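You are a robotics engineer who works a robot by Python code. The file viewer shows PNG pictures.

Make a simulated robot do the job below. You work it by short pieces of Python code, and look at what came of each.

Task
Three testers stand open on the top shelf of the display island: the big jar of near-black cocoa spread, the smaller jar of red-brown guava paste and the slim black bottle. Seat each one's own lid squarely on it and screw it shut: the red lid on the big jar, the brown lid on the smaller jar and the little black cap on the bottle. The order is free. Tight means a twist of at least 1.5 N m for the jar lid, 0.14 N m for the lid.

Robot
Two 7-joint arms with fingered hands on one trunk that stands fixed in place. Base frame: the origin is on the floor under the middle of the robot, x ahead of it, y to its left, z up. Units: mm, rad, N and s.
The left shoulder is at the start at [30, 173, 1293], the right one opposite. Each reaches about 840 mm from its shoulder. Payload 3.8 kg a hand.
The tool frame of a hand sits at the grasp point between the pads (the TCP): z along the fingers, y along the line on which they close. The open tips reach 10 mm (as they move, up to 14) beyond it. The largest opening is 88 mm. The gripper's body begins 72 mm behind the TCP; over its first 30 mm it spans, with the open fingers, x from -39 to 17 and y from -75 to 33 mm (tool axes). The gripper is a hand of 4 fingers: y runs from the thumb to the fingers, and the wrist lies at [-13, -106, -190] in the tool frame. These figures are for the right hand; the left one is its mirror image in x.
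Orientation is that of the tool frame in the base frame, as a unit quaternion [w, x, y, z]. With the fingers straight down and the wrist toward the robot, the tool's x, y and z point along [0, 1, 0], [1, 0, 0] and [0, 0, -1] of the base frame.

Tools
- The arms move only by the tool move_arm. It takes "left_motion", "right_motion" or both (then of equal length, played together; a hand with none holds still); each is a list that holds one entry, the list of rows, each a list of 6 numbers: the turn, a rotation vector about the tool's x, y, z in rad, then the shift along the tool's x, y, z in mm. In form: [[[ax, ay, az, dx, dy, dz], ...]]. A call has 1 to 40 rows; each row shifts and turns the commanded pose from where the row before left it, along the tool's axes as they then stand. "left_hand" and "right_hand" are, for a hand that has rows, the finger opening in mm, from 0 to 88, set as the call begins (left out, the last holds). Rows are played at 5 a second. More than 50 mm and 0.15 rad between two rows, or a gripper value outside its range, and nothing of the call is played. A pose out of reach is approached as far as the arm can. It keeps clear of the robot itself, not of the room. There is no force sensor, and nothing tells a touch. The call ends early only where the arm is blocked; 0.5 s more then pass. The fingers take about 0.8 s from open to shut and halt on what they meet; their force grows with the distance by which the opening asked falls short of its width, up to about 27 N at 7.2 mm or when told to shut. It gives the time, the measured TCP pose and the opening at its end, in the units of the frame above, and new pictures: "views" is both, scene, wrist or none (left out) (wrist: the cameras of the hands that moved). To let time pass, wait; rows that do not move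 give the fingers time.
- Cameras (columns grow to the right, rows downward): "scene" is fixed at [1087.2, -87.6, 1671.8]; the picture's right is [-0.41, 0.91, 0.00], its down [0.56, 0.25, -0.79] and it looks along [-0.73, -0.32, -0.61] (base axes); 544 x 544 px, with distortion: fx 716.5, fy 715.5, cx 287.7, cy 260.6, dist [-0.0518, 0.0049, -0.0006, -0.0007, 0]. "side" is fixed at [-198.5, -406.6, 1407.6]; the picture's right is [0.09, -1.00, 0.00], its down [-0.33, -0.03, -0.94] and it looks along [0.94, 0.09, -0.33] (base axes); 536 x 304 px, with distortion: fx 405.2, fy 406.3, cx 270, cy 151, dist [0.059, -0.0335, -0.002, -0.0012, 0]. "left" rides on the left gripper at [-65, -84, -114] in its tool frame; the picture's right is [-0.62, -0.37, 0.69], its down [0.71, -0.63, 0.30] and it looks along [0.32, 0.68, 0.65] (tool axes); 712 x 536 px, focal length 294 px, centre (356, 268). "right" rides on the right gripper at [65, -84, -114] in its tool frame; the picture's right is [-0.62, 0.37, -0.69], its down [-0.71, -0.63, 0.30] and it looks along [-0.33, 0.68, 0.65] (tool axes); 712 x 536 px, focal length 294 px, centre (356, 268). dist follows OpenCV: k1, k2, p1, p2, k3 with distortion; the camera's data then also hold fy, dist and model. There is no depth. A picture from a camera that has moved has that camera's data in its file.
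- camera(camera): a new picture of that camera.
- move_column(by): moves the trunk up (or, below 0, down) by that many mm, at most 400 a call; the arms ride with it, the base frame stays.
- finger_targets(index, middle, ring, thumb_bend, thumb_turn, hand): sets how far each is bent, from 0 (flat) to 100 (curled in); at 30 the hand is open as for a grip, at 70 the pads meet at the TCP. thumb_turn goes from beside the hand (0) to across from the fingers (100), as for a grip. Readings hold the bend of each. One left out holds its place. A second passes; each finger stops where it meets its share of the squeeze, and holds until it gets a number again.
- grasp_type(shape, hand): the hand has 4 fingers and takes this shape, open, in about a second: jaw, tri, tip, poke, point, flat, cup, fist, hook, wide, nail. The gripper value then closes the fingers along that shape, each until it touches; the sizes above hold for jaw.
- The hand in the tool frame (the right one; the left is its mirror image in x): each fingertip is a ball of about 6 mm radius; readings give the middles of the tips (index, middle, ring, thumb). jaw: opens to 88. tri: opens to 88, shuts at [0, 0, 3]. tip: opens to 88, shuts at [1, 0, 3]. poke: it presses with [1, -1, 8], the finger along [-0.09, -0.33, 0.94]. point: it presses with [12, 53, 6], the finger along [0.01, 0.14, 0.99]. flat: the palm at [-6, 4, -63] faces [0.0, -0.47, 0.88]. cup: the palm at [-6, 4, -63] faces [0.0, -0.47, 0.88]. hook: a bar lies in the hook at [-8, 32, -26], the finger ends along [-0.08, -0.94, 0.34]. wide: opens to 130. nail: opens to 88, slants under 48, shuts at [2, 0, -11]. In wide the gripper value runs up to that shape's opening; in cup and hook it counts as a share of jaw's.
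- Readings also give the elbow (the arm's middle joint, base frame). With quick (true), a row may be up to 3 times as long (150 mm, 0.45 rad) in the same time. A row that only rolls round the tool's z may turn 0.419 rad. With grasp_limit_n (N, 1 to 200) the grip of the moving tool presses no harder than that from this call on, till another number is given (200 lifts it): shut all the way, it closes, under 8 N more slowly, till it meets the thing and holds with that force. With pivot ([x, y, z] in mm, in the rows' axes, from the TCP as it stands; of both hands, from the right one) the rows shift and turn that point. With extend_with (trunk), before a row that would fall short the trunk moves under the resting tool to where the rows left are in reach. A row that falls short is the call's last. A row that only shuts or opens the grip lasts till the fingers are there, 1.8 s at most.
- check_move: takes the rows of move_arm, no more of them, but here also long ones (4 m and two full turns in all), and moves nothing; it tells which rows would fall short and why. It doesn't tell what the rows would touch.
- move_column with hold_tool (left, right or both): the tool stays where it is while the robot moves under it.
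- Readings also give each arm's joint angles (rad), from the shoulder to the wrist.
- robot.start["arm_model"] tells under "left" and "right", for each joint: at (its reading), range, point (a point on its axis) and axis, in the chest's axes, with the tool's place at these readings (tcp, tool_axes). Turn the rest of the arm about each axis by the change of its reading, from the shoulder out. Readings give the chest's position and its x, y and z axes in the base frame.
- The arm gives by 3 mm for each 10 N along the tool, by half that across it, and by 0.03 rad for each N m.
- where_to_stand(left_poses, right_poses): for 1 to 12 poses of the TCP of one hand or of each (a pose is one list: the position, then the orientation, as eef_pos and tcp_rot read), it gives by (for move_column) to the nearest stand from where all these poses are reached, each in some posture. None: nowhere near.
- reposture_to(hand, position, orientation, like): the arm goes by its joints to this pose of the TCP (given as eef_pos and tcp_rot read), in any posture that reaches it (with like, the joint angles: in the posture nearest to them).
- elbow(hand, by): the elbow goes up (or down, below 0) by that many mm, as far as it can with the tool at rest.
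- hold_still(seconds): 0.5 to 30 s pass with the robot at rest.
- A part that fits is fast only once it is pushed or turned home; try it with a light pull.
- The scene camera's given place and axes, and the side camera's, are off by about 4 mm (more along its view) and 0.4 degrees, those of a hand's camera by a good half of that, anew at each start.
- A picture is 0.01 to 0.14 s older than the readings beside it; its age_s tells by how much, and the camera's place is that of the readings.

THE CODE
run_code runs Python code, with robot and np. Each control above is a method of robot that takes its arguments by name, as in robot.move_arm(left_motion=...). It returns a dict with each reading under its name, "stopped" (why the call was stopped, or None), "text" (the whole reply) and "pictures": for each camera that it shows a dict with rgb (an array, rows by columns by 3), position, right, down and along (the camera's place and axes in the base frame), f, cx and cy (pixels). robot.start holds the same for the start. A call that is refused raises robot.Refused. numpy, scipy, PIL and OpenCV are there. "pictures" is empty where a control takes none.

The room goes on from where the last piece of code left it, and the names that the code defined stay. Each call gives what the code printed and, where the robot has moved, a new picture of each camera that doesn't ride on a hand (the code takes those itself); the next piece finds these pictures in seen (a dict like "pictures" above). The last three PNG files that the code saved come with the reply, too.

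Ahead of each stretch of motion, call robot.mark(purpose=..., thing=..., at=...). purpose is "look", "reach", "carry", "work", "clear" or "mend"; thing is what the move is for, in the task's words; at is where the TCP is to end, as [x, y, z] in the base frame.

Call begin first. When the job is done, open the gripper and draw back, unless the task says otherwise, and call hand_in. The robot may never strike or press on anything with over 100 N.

Request:
begin()

```text
The code runs in /workdir/runs/start0.
time: 0.0
left_eef_pos: [615.4, -43.4, 1250.6]
left_tcp_rot: [0.0, 0.707, 0.707, 0.0]
left_grip_width: 87.3
left_shape: jaw
left_bend: [30.0, 30.0, 30.0, 30.0, 97.0]
left_fingertips: [[-4.1, 48.4, 2.0], [9.0, 50.4, 2.9], [22.6, 50.2, -0.3], [0.1, -49.5, 1.7]]
left_joint angles: [-0.71, 0.876, -0.433, 1.269, -0.407, 0.618, 0.667]
left_elbow: [242.3, 82.5, 1519.8]
right_eef_pos: [403.4, -461.5, 1317.8]
right_tcp_rot: [0.001, 0.707, 0.707, 0.001]
right_grip_width: 87.5
right_shape: jaw
right_bend: [30.0, 30.0, 30.0, 30.0, 97.0]
right_fingertips: [[5.1, 49.3, 2.2], [-9.0, 49.7, 3.6], [-22.8, 50.8, 0.2], [0.1, -50.3, 0.9]]
right_joint angles: [0.318, 0.016, -0.349, 1.728, 0.251, 0.705, -0.915]
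right_elbow: [60.9, -304.4, 1584.5]
trunk travel left (down, up): [-300.0, 290.0]
chest position: [1.0, -0.4, 1292.0]
chest axes: [[1.0, -0.0002, -0.0003], [0.0002, 1.0, 0.0001], [0.0003, -0.0001, 1.0]]
at 0 s; pictures: scene, side
```

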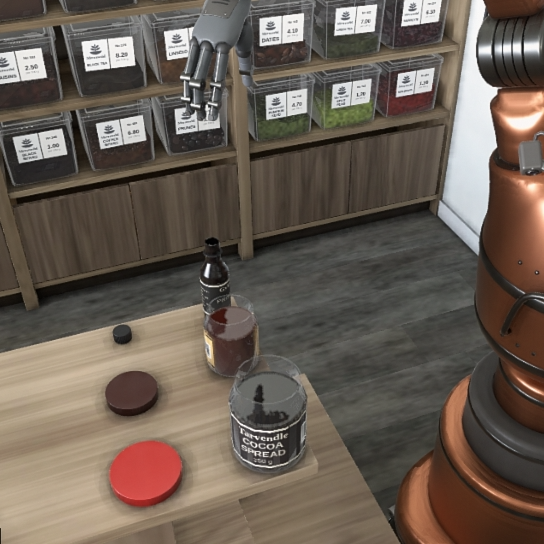

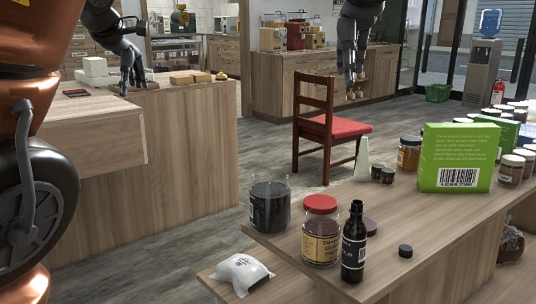

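```python
import json
s=robot.start
for k,v in s.items():
    if k not in('pictures',): print(k, v if k!='text' else '')
from PIL import Image
for k,p in s['pictures'].items():
    print(k,{a:(b if a!='rgb' else b.shape) for a,b in p.items()})
    im=Image.fromarray(p['rgb']); im.resize((im.width*3,im.height*3),Image.LANCZOS).save(f'{k}0.png')
```

```text
stopped None
text 
time 0.0
left_eef_pos [615.4, -43.4, 1250.6]
left_tcp_rot [0.0, 0.707, 0.707, 0.0]
left_grip_width 87.3
left_shape jaw
left_bend [30.0, 30.0, 30.0, 30.0, 97.0]
left_fingertips [[-4.1, 48.4, 2.0], [9.0, 50.4, 2.9], [22.6, 50.2, -0.3], [0.1, -49.5, 1.7]]
left_joint angles [-0.71, 0.876, -0.433, 1.269, -0.407, 0.618, 0.667]
left_elbow [242.3, 82.5, 1519.8]
right_eef_pos [403.4, -461.5, 1317.8]
right_tcp_rot [0.001, 0.707, 0.707, 0.001]
right_grip_width 87.5
right_shape jaw
right_bend [30.0, 30.0, 30.0, 30.0, 97.0]
right_fingertips [[5.1, 49.3, 2.2], [-9.0, 49.7, 3.6], [-22.8, 50.8, 0.2], [0.1, -50.3, 0.9]]
right_joint angles [0.318, 0.016, -0.349, 1.728, 0.251, 0.705, -0.915]
right_elbow [60.9, -304.4, 1584.5]
trunk travel left (down, up) [-300.0, 290.0]
chest position [1.0, -0.4, 1292.0]
chest axes [[1.0, -0.0002, -0.0003], [0.0002, 1.0, 0.0001], [0.0003, -0.0001, 1.0]]
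arm_model {'left': {'at': [-0.71087, 0.8765, -0.43214, 1.26938, -0.40649, 0.61872, 0.66672], 'range': [[-2.25147, 2.25147], [-1.46608, 2.05949], [-2.56563, 2.56563], [0.03491, 2.56563], [-2.86234, 2.86234], [-2.00713, 2.00713], [-3.00197, 3.00197]], 'point': [[29.7, 119.4, -148.3], [29.7, 173.6, 0.2], [86.0, 149.3, 75.0], [242.7, 82.0, 227.0], [336.3, 42.4, 224.1], [509.2, -30.2, 148.0], [551.3, -30.2, 92.1]], 'axis': [[-0.0002, 0.343, 0.9393], [0.6526, 0.7118, -0.2598], [-0.5822, 0.2515, -0.7732], [0.3895, 0.921, 0.0064], [-0.8544, 0.3587, 0.376], [0.4937, 0.7859, 0.3722], [-0.6021, 0.0001, 0.7984]], 'slides': [False, False, False, False, False, False, False], 'tcp': [615.1, -42.8, -41.7], 'tool_axes': [[0.0, 1.0, -0.0001], [1.0, 0.0, 0.0004], [0.0004, -0.0002, -1.0]]}, 'right': {'at': [0.31835, 0.01571, -0.34872, 1.7284, 0.25063, 0.70511, -0.91543], 'range': [[-2.25147, 2.25147], [-1.46608, 2.05949], [-2.56563, 2.56563], [0.03491, 2.56563], [-2.86234, 2.86234], [-2.00713, 2.00713], [-3.00197, 3.00197]], 'point': [[29.7, -119.1, -148.3], [29.7, -173.3, 0.3], [31.1, -206.9, 91.0], [62.3, -305.7, 294.6], [140.8, -370.1, 290.9], [297.4, -474.2, 216.0], [339.5, -474.2, 160.1]], 'axis': [[0.0002, 0.3428, -0.9394], [0.3129, 0.8922, 0.3256], [0.0147, -0.3474, 0.9376], [0.6186, 0.7399, 0.2644], [0.7735, -0.5145, -0.3702], [0.6335, 0.6092, 0.477], [0.6019, -0.0006, -0.7986]], 'slides': [False, False, False, False, False, False, False], 'tcp': [403.3, -461.7, 26.2], 'tool_axes': [[0.0006, 1.0, -0.0003], [1.0, -0.0006, 0.0001], [0.0001, -0.0003, -1.0]]}}
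scene {'position': array([1087.2,  -87.6, 1671.8]), 'right': array([-0.4063,  0.9137,  0.    ]), 'down': array([ 0.5556,  0.2471, -0.7939]), 'along': array([-0.7254, -0.3226, -0.6081]), 'f': 716.5, 'cx': 287.7, 'cy': 260.6, 'fy': 715.5, 'dist': array([-0.0518,  0.0049, -0.0006, -0.0007,  0.    ]), 'model': 'radial', 'age_s': 0.029, 'rgb': (544, 544, 3)}
right {'position': array([ 320.9, -397.1, 1431.7]), 'right': array([ 0.3684, -0.6206,  0.6923]), 'down': array([-0.629 , -0.7147, -0.306 ]), 'along': array([ 0.6846, -0.3227, -0.6536]), 'f': 293.5, 'cx': 356.0, 'cy': 268.0, 'age_s': 0.041, 'rgb': (536, 712, 3)}
left {'position': array([ 533. , -107.5, 1363.8]), 'right': array([-0.3696, -0.619 , -0.693 ]), 'down': array([-0.629 ,  0.7156, -0.3037]), 'along': array([ 0.6839,  0.3237, -0.6538]), 'f': 293.5, 'cx': 356.0, 'cy': 268.0, 'age_s': 0.04, 'rgb': (536, 712, 3)}
side {'position': array([-198.5, -406.6, 1407.6]), 'right': array([ 0.0905, -0.9959,  0.    ]), 'down': array([-0.3292, -0.0299, -0.9438]), 'along': array([ 0.9399,  0.0854, -0.3306]), 'f': 405.2, 'cx': 270.0, 'cy': 151.0, 'fy': 406.3, 'dist': array([ 0.059 , -0.0335, -0.002 , -0.0012,  0.    ]), 'model': 'radial', 'age_s': 0.051, 'rgb': (304, 536, 3)}
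at 0 s; pictures: scene0.png, side0.png
```

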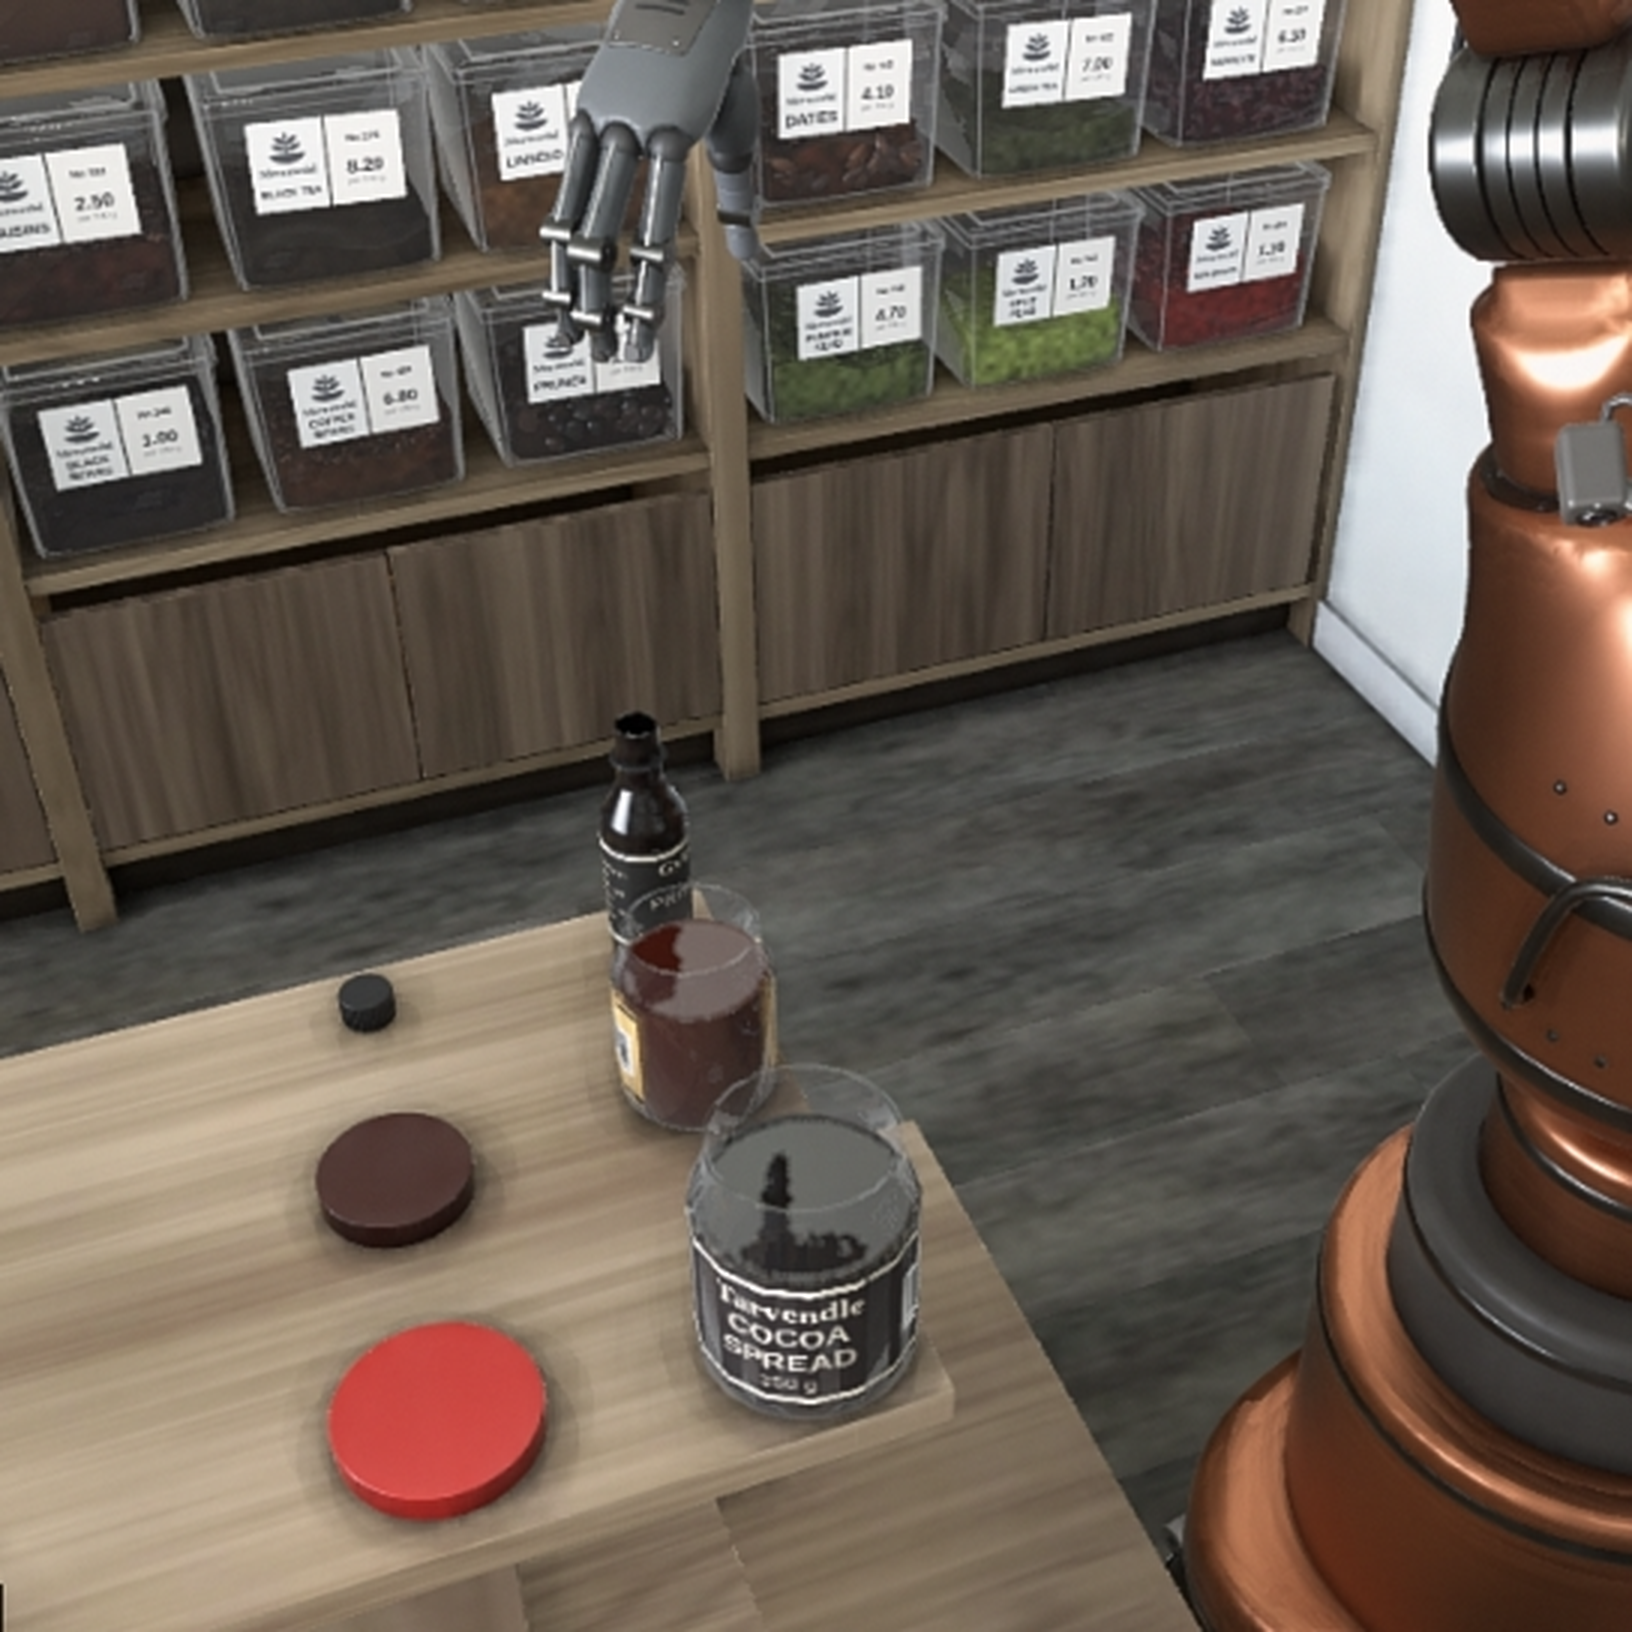

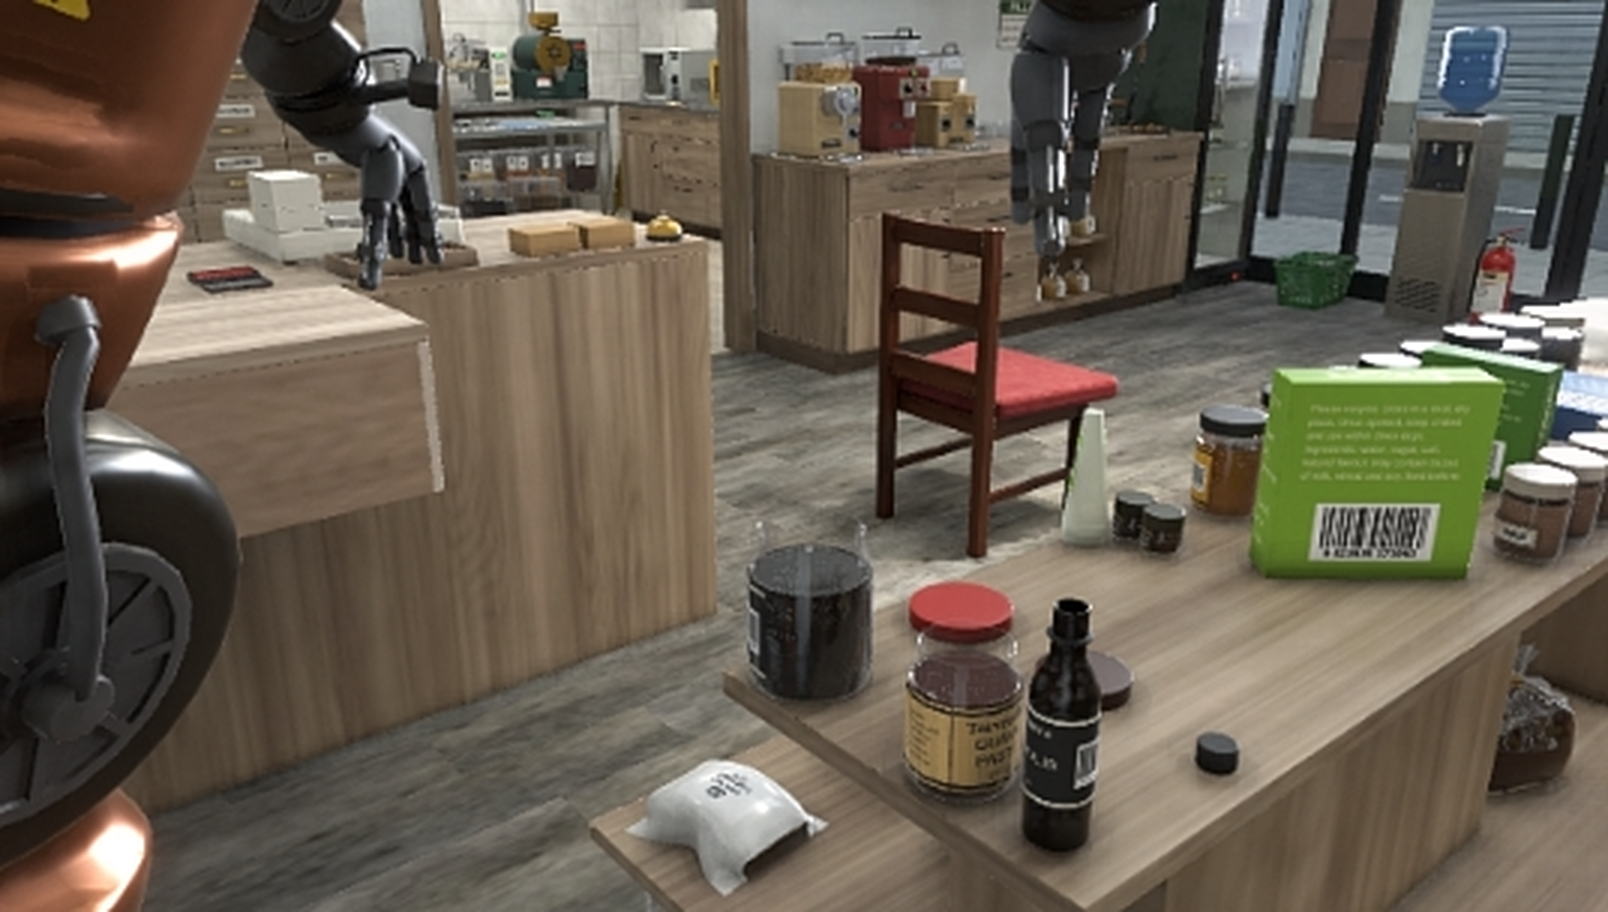

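```python
import cv2
def snap(cam,n=4):
    ps=[robot.camera(camera=cam)['pictures'][cam] for _ in range(n)]
    p=dict(ps[-1]); p['rgb']=np.mean([q['rgb'].astype(float) for q in ps],0).round().astype(np.uint8)
    return p
P0={c:snap(c) for c in ['scene','side','left','right']}
def save(p,name,box=None,z=2,gam=1.0):
    a=p['rgb'] if isinstance(p,dict) else p
    if gam!=1: a=(255*(a/255.)**gam).astype(np.uint8)
    im=Image.fromarray(a)
    if box: im=im.crop(box)
    im.resize((int(im.width*z),int(im.height*z)),Image.BICUBIC).save(name)
save(P0['left'],'l.png');save(P0['right'],'r.png')
print(robot.camera(camera='side')['time'])
```

```text
Traceback (most recent call last):
  File "code2", line 15, in <module>
    print(robot.camera(camera='side')['time'])
          ~~~~~~~~~~~~~~~~~~~~~~~~~~~^^^^^^^^
KeyError: 'time'
at 0 s; pictures: l.png, r.png
```

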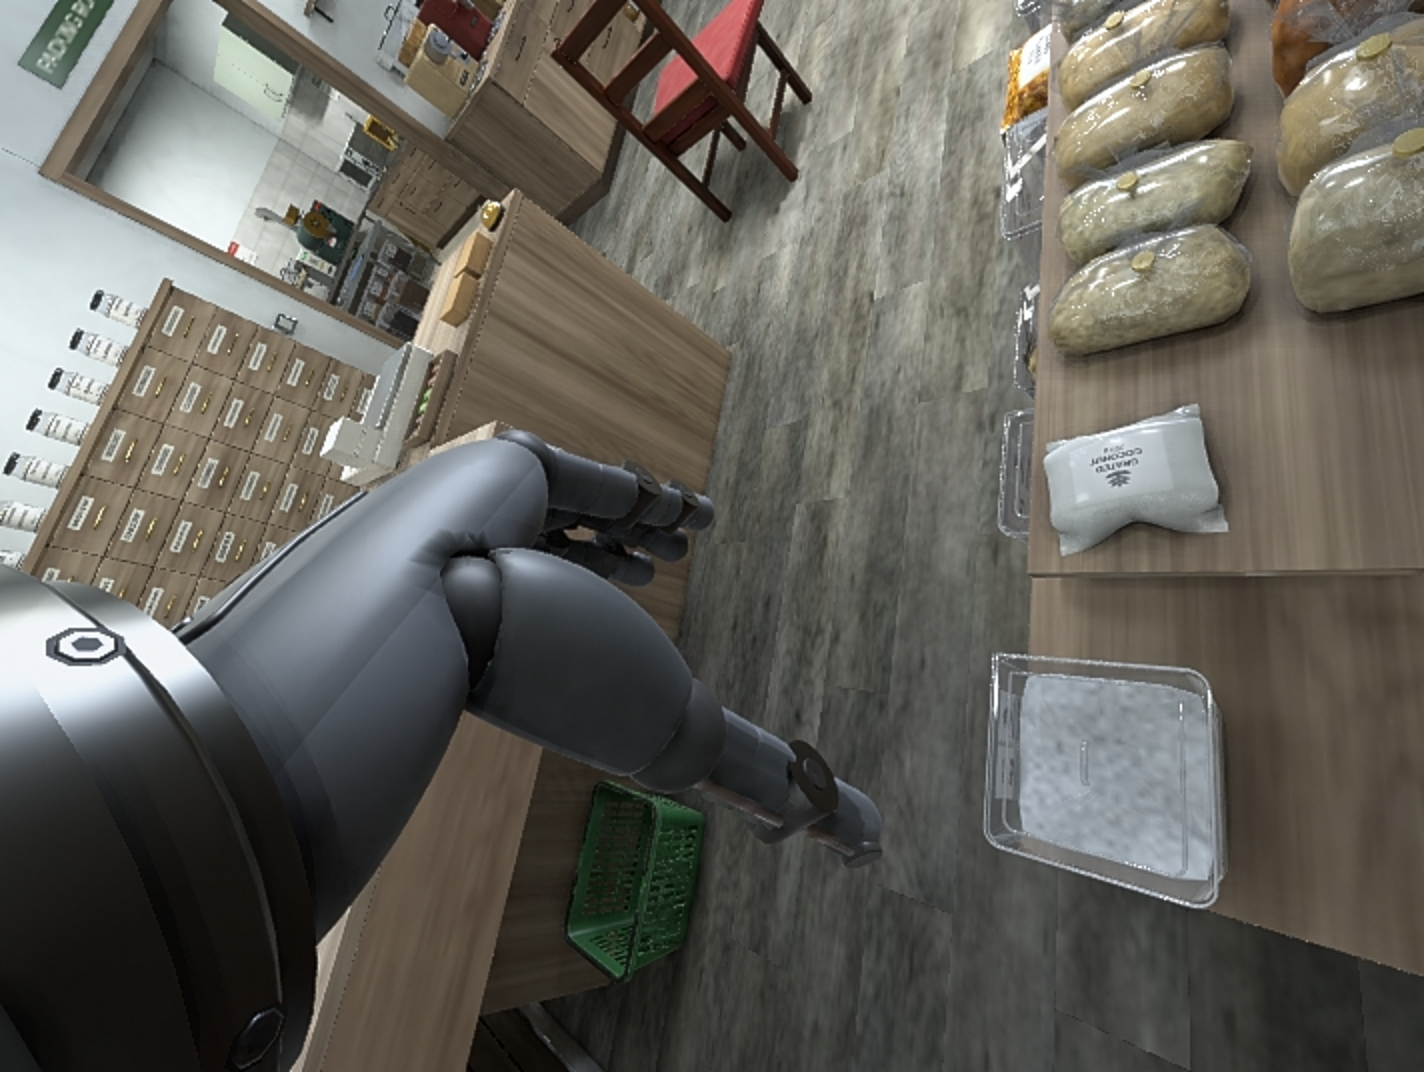

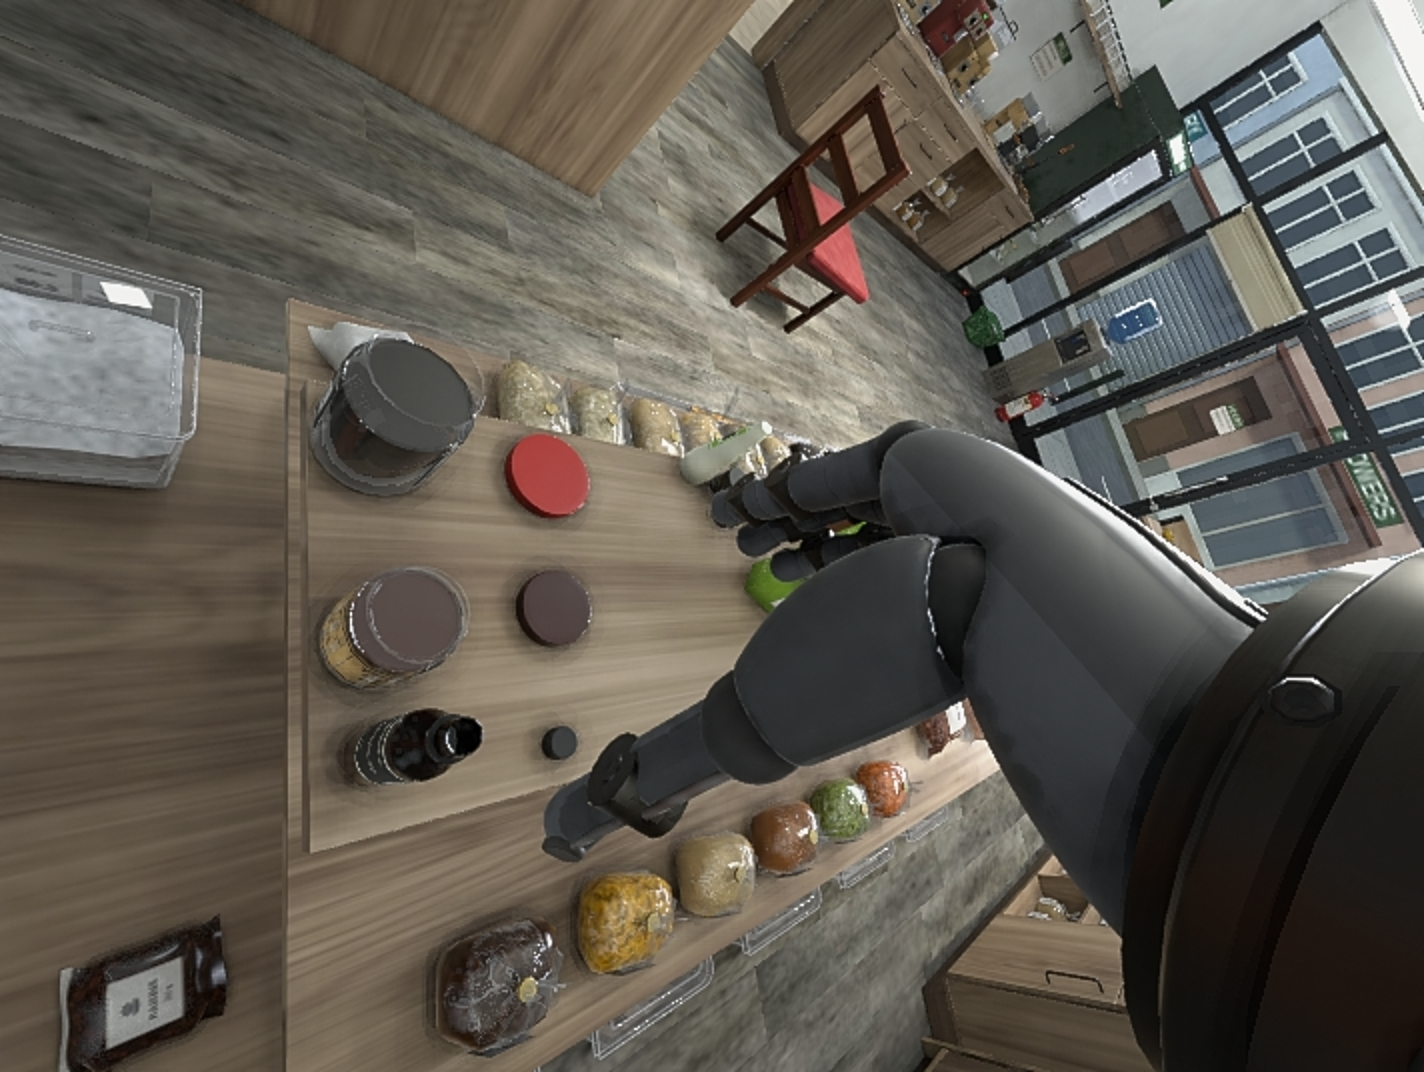

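```python
def proj(p,X):
    X=np.atleast_2d(np.array(X,float))-p['position']
    z=X@p['along'];x=X@p['right']/z;y=X@p['down']/z
    if 'dist' in p:
        k1,k2,p1,p2,k3=p['dist'];r2=x*x+y*y;g=1+k1*r2+k2*r2**2+k3*r2**3
        x,y=x*g+2*p1*x*y+p2*(r2+2*x*x),y*g+p1*(r2+2*y*y)+2*p2*x*y
    return np.c_[p['cx']+p['f']*x,p['cy']+p.get('fy',p['f'])*y]
def ray(p,u,v):
    x=(u-p['cx'])/p['f'];y=(v-p['cy'])/p.get('fy',p['f'])
    if 'dist' in p:
        K=np.array([[p['f'],0,p['cx']],[0,p['fy'],p['cy']],[0,0,1]])
        x,y=cv2.undistortPoints(np.array([[[u,v]]],float),K,np.array(p['dist']))[0,0]
    d=p['along']+x*p['right']+y*p['down'];return d/np.linalg.norm(d)
def tri(obs):
    A=np.zeros((3,3));b=np.zeros(3)
    for p,u,v in obs:
        d=ray(p,u,v);M=np.eye(3)-np.outer(d,d);A+=M;b+=M@p['position']
    X=np.linalg.solve(A,b)
    return X.round(1),[ (proj(p,X)[0]-[u,v]).round(1).tolist() for p,u,v in obs]
def atz(p,u,v,z):
    d=ray(p,u,v);return p['position']+d*(z-p['position'][2])/d[2]
from PIL import ImageDraw
def crop(p,box,z,name,gam=1.0,curves=(),grid=10,pts=()):
    a=p['rgb']
    if gam!=1: a=(255*(a/255.)**gam).astype(np.uint8)
    im=Image.fromarray(a).crop(box);im=im.resize((im.width*z,im.height*z),Image.BICUBIC)
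    d=ImageDraw.Draw(im)
    T=lambda u,v:((u-box[0]+.5)*z,(v-box[1]+.5)*z)
    if grid:
        for u in range(-(-box[0]//grid)*grid,box[2],grid):
            x=T(u,0)[0];d.line([(x,0),(x,8)],fill='yellow');d.text((x+2,8),str(u),fill='yellow')
        for v in range(-(-box[1]//grid)*grid,box[3],grid):
            y=T(0,v)[1];d.line([(0,y),(8,y)],fill='yellow');d.text((10,y-5),str(v),fill='yellow')
    for C in curves:
        uv=proj(p,C)
        for u,v in uv:
            x,y=T(u,v);d.ellipse([x-1,y-1,x+1,y+1],fill='lime')
    for X in pts:
        u,v=proj(p,X)[0];x,y=T(u,v);d.line([(x-6,y),(x+6,y)],fill='cyan');d.line([(x,y-6),(x,y+6)],fill='cyan')
    im.save(name);return im
def circ(c,r,n=48):
    t=np.linspace(0,2*np.pi,n,endpoint=False);return np.c_[c[0]+r*np.cos(t),c[1]+r*np.sin(t),np.full(n,c[2])]
crop(P0['scene'],(90,225,330,520),5,'a.png',gam=.8)
crop(P0['side'],(230,160,430,300),7,'b.png',gam=.8)
crop(P0['right'],(135,150,325,435),5,'c.png',gam=.8)
sc,sd,rc=P0['scene'],P0['side'],P0['right']
print('red',tri([(sc,145.5,470),(sd,320,201),(rc,274.5,237)]))
print('brown',tri([(sc,131.2,390),(rc,278,303.5)]))
print('cap',tri([(sc,122,331),(sd,405,248),(rc,280,371)]))
print('bottle',tri([(sc,211.5,241),(sd,357,201.5),(rc,232,367)]))
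```

```text
red (array([ 688.1, -444. ,  972.7]), [[1.8, 0.6], [-1.1, -0.0], [2.0, 1.5]])
brown (array([ 590.1, -528.2,  973.1]), [[2.2, 0.9], [1.6, 0.6]])
cap (array([ 501.4, -603. ,  972.7]), [[2.0, 1.3], [-0.5, -0.2], [2.0, 1.2]])
bottle (array([ 418.5, -494. , 1107.9]), [[1.8, 1.5], [-0.6, -0.6], [2.6, 2.3]])
at 0 s; pictures: a.png, b.png, c.png
```

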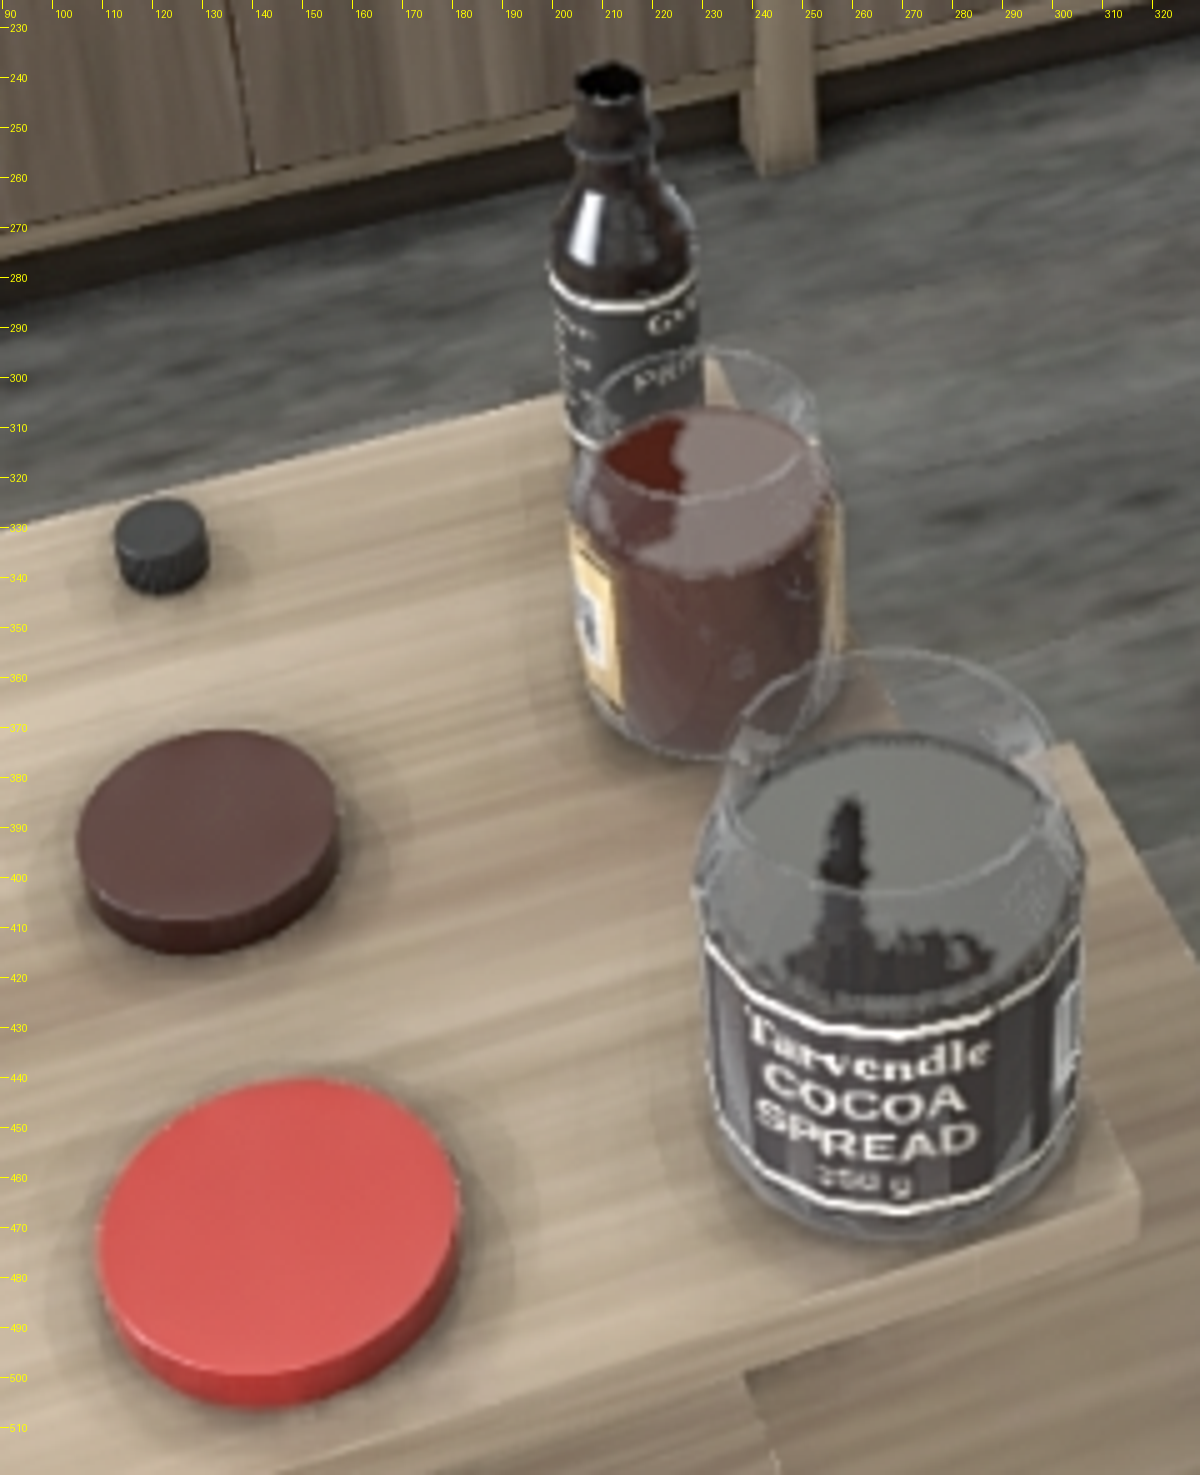

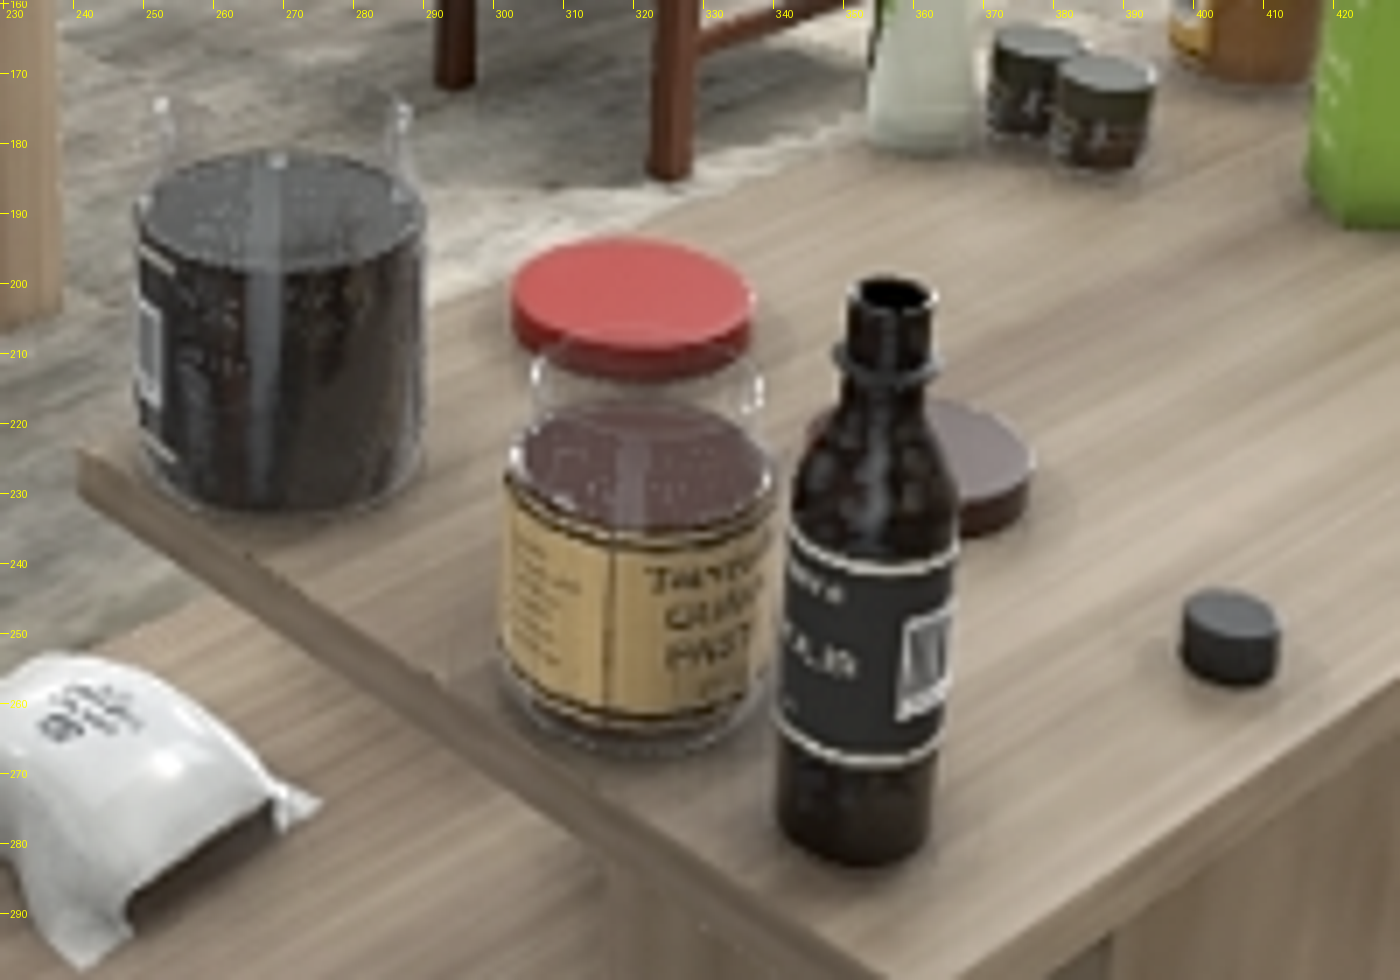

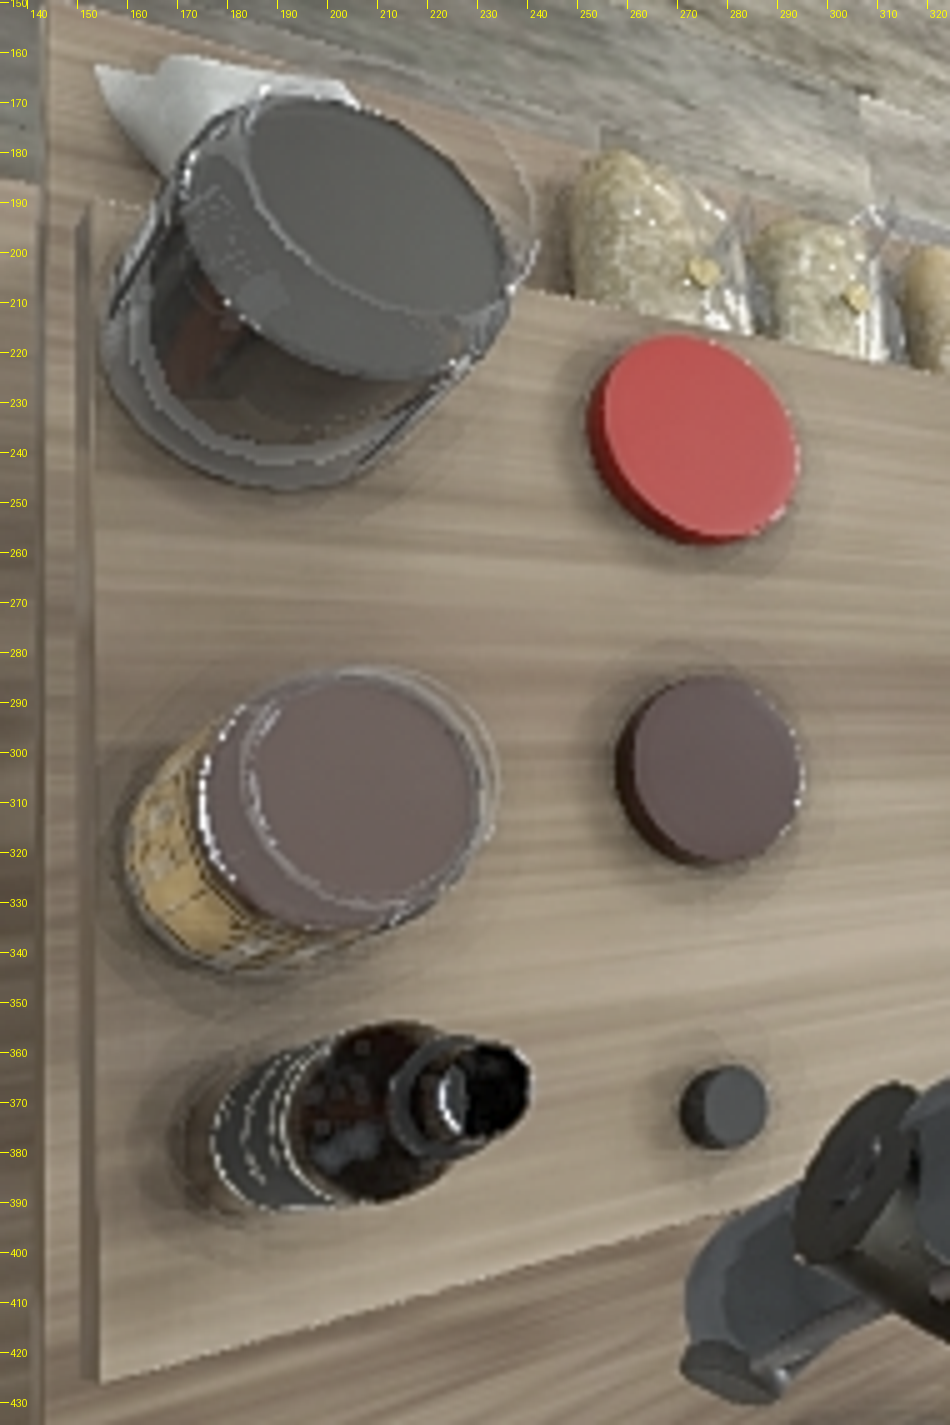

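```python
from scipy.spatial.transform import Rotation as Rot
from scipy.optimize import least_squares
from scipy.ndimage import map_coordinates, gaussian_filter
def cv_(box,z,pts): return np.array([[box[0]+x/z-.5,box[1]+y/z-.5] for x,y in pts])
A=lambda *p:cv_((90,225),5,p);B=lambda *p:cv_((230,160),7,p);C=lambda *p:cv_((135,150),5,p)
man={
 ('scene','red'):A((98,1240),(305,1078),(461,1215),(255,1376),(160,1130),(420,1125),(400,1320),(135,1330)),
 ('scene','brown'):A((77,845),(230,729),(340,818),(185,921),(120,767),(310,760),(290,888),(105,897)),
 ('scene','cap'):A((114,537),(162,498),(207,530),(160,563)),
 ('scene','bottle'):A((573,85),(610,61),(647,82),(610,103)),
 ('scene','guava'):A((594,420),(715,347),(815,410),(690,497),(640,362),(780,467),(620,475),(785,368)),
 ('scene','cocoa'):A((728,775),(890,649),(1057,760),(890,892),(775,686),(1010,688),(1000,858),(790,865)),
 ('side','red'):B((511,293),(630,238),(754,295),(635,349)),
 ('side','brown'):B((1033,458),(940,399),(970,508)),
 ('side','cap'):B((1182,612),(1228,589),(1279,615),(1232,638)),
 ('side','bottle'):B((848,295),(892,276),(937,296),(893,315)),
 ('side','cocoa'):B((155,105),(410,108),(278,160)),
 ('side','guava'):B((531,378),(765,380)),
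 ('right','red'):C((604,410),(675,334),(799,460),(725,537),(760,370),(640,495)),
 ('right','brown'):C((634,765),(710,674),(805,778),(725,862)),
 ('right','cap'):C((703,1108),(735,1065),(768,1105),(735,1143)),
 ('right','bottle'):C((443,1095),(490,1042),(531,1088),(480,1138)),
 ('right','guava'):C((242,775),(365,667),(499,780),(375,907),(280,865),(460,705)),
 ('right','cocoa'):C((241,150),(300,248),(440,312),(538,215),(500,135),(520,280)),
}
G={'red':[688,-444,972.7,40],'brown':[590,-528,973,32],'cap':[501,-603,973,12.5],'bottle':[418,-494,1108,10.5],'guava':[490,-445,1060,29],'cocoa':[600,-330,1065,37]}
def adj(p,d):
    # d: shift (3, camera axes) + turn (3, camera axes, rad)
    R=np.c_[p['right'],p['down'],p['along']];U,_,V=np.linalg.svd(R);R=U@V
    q=dict(p);q['position']=p['position']+R@d[:3];R2=R@Rot.from_rotvec(d[3:]).as_matrix()
    q['right'],q['down'],q['along']=R2.T;return q
def cdist(p,g,uv):
    c=proj(p,circ(g[:3],g[3],180));a=c;b=np.roll(c,-1,0);m=(a+b)/2
    i=np.argmin(((uv[:,None]-m[None])**2).sum(2),1);t=b[i]-a[i];t/=np.linalg.norm(t,axis=1)[:,None]
    e=uv-a[i];return e[:,0]*t[:,1]-e[:,1]*t[:,0]
names=list(G);cams=['scene','side','right']
sig={'scene':[3,3,5,.005,.005,.005],'side':[3,3,5,.005,.005,.005],'right':[1.7,1.7,2.5,.003,.003,.003]}
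ptobs=[[('scene',A((1138,1190))[0]),('side',B((78,450))[0]),('right',C((90,200))[0])],
       [('scene',A((712,352))[0]),('side',cv_((0,0),3,[(1078,903)])[0]),('right',C((100,1384))[0])]]
def unpack(x):
    g={n:x[4*i:4*i+4] for i,n in enumerate(names)};o=4*len(names)
    d={c:x[o+6*i:o+6*i+6]*sig[c] for i,c in enumerate(cams)};return g,d,x[o+18:].reshape(-1,3)
def res(x):
    g,d,X=unpack(x);pp={c:adj(P0[c],d[c]) for c in cams};r=[]
    for (c,n),uv in man.items(): r+=list(cdist(pp[c],g[n],uv)/.5)
    for Xi,ob in zip(X,ptobs):
        for c,uv in ob: r+=list((proj(pp[c],Xi)[0]-uv)/1.2)
    r+=list(x[24:42]);return np.array(r)
x0=np.r_[np.ravel([G[n] for n in names]),np.zeros(18),[600,-270,958,370,-500,958]]
s_=least_squares(res,x0,loss='soft_l1');g,d,X=unpack(s_.x)
np.set_printoptions(precision=3,suppress=True,linewidth=160)
for n in g:print(n,g[n].round(1))
print(d,X,np.std(s_.fun))
PP={c:adj(P0[c],d[c]) for c in cams};cv=[circ(g[n][:3],g[n][3]) for n in g]
crop(PP['scene'],(90,225,330,520),5,'a.png',gam=.8,curves=cv)
crop(PP['side'],(230,160,430,300),7,'b.png',gam=.8,curves=cv)
crop(PP['right'],(135,150,325,435),5,'c.png',gam=.8,curves=cv)
```

```text
red [ 686.3 -440.9  976.5   41.6]
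brown [ 587.9 -525.7  976.2   33.6]
cap [ 500.9 -598.7  978.5   12.8]
bottle [ 416.7 -490.4 1111.1    9.6]
guava [ 472.3 -436.9 1055.1   29.6]
cocoa [ 585.6 -329.4 1080.7   37.1]
{'scene': array([ 0.234,  0.228, -1.918,  0.001,  0.006, -0.001]), 'side': array([-1.084, -2.157,  1.775,  0.001, -0.004, -0.002]), 'right': array([-0.238,  0.971,  0.381, -0.   ,  0.   , -0.001])} [[ 586.581 -265.268  962.158]
 [ 354.094 -498.483  966.671]] 0.679838642572822
at 0 s; pictures: a.png, b.png, c.png
```

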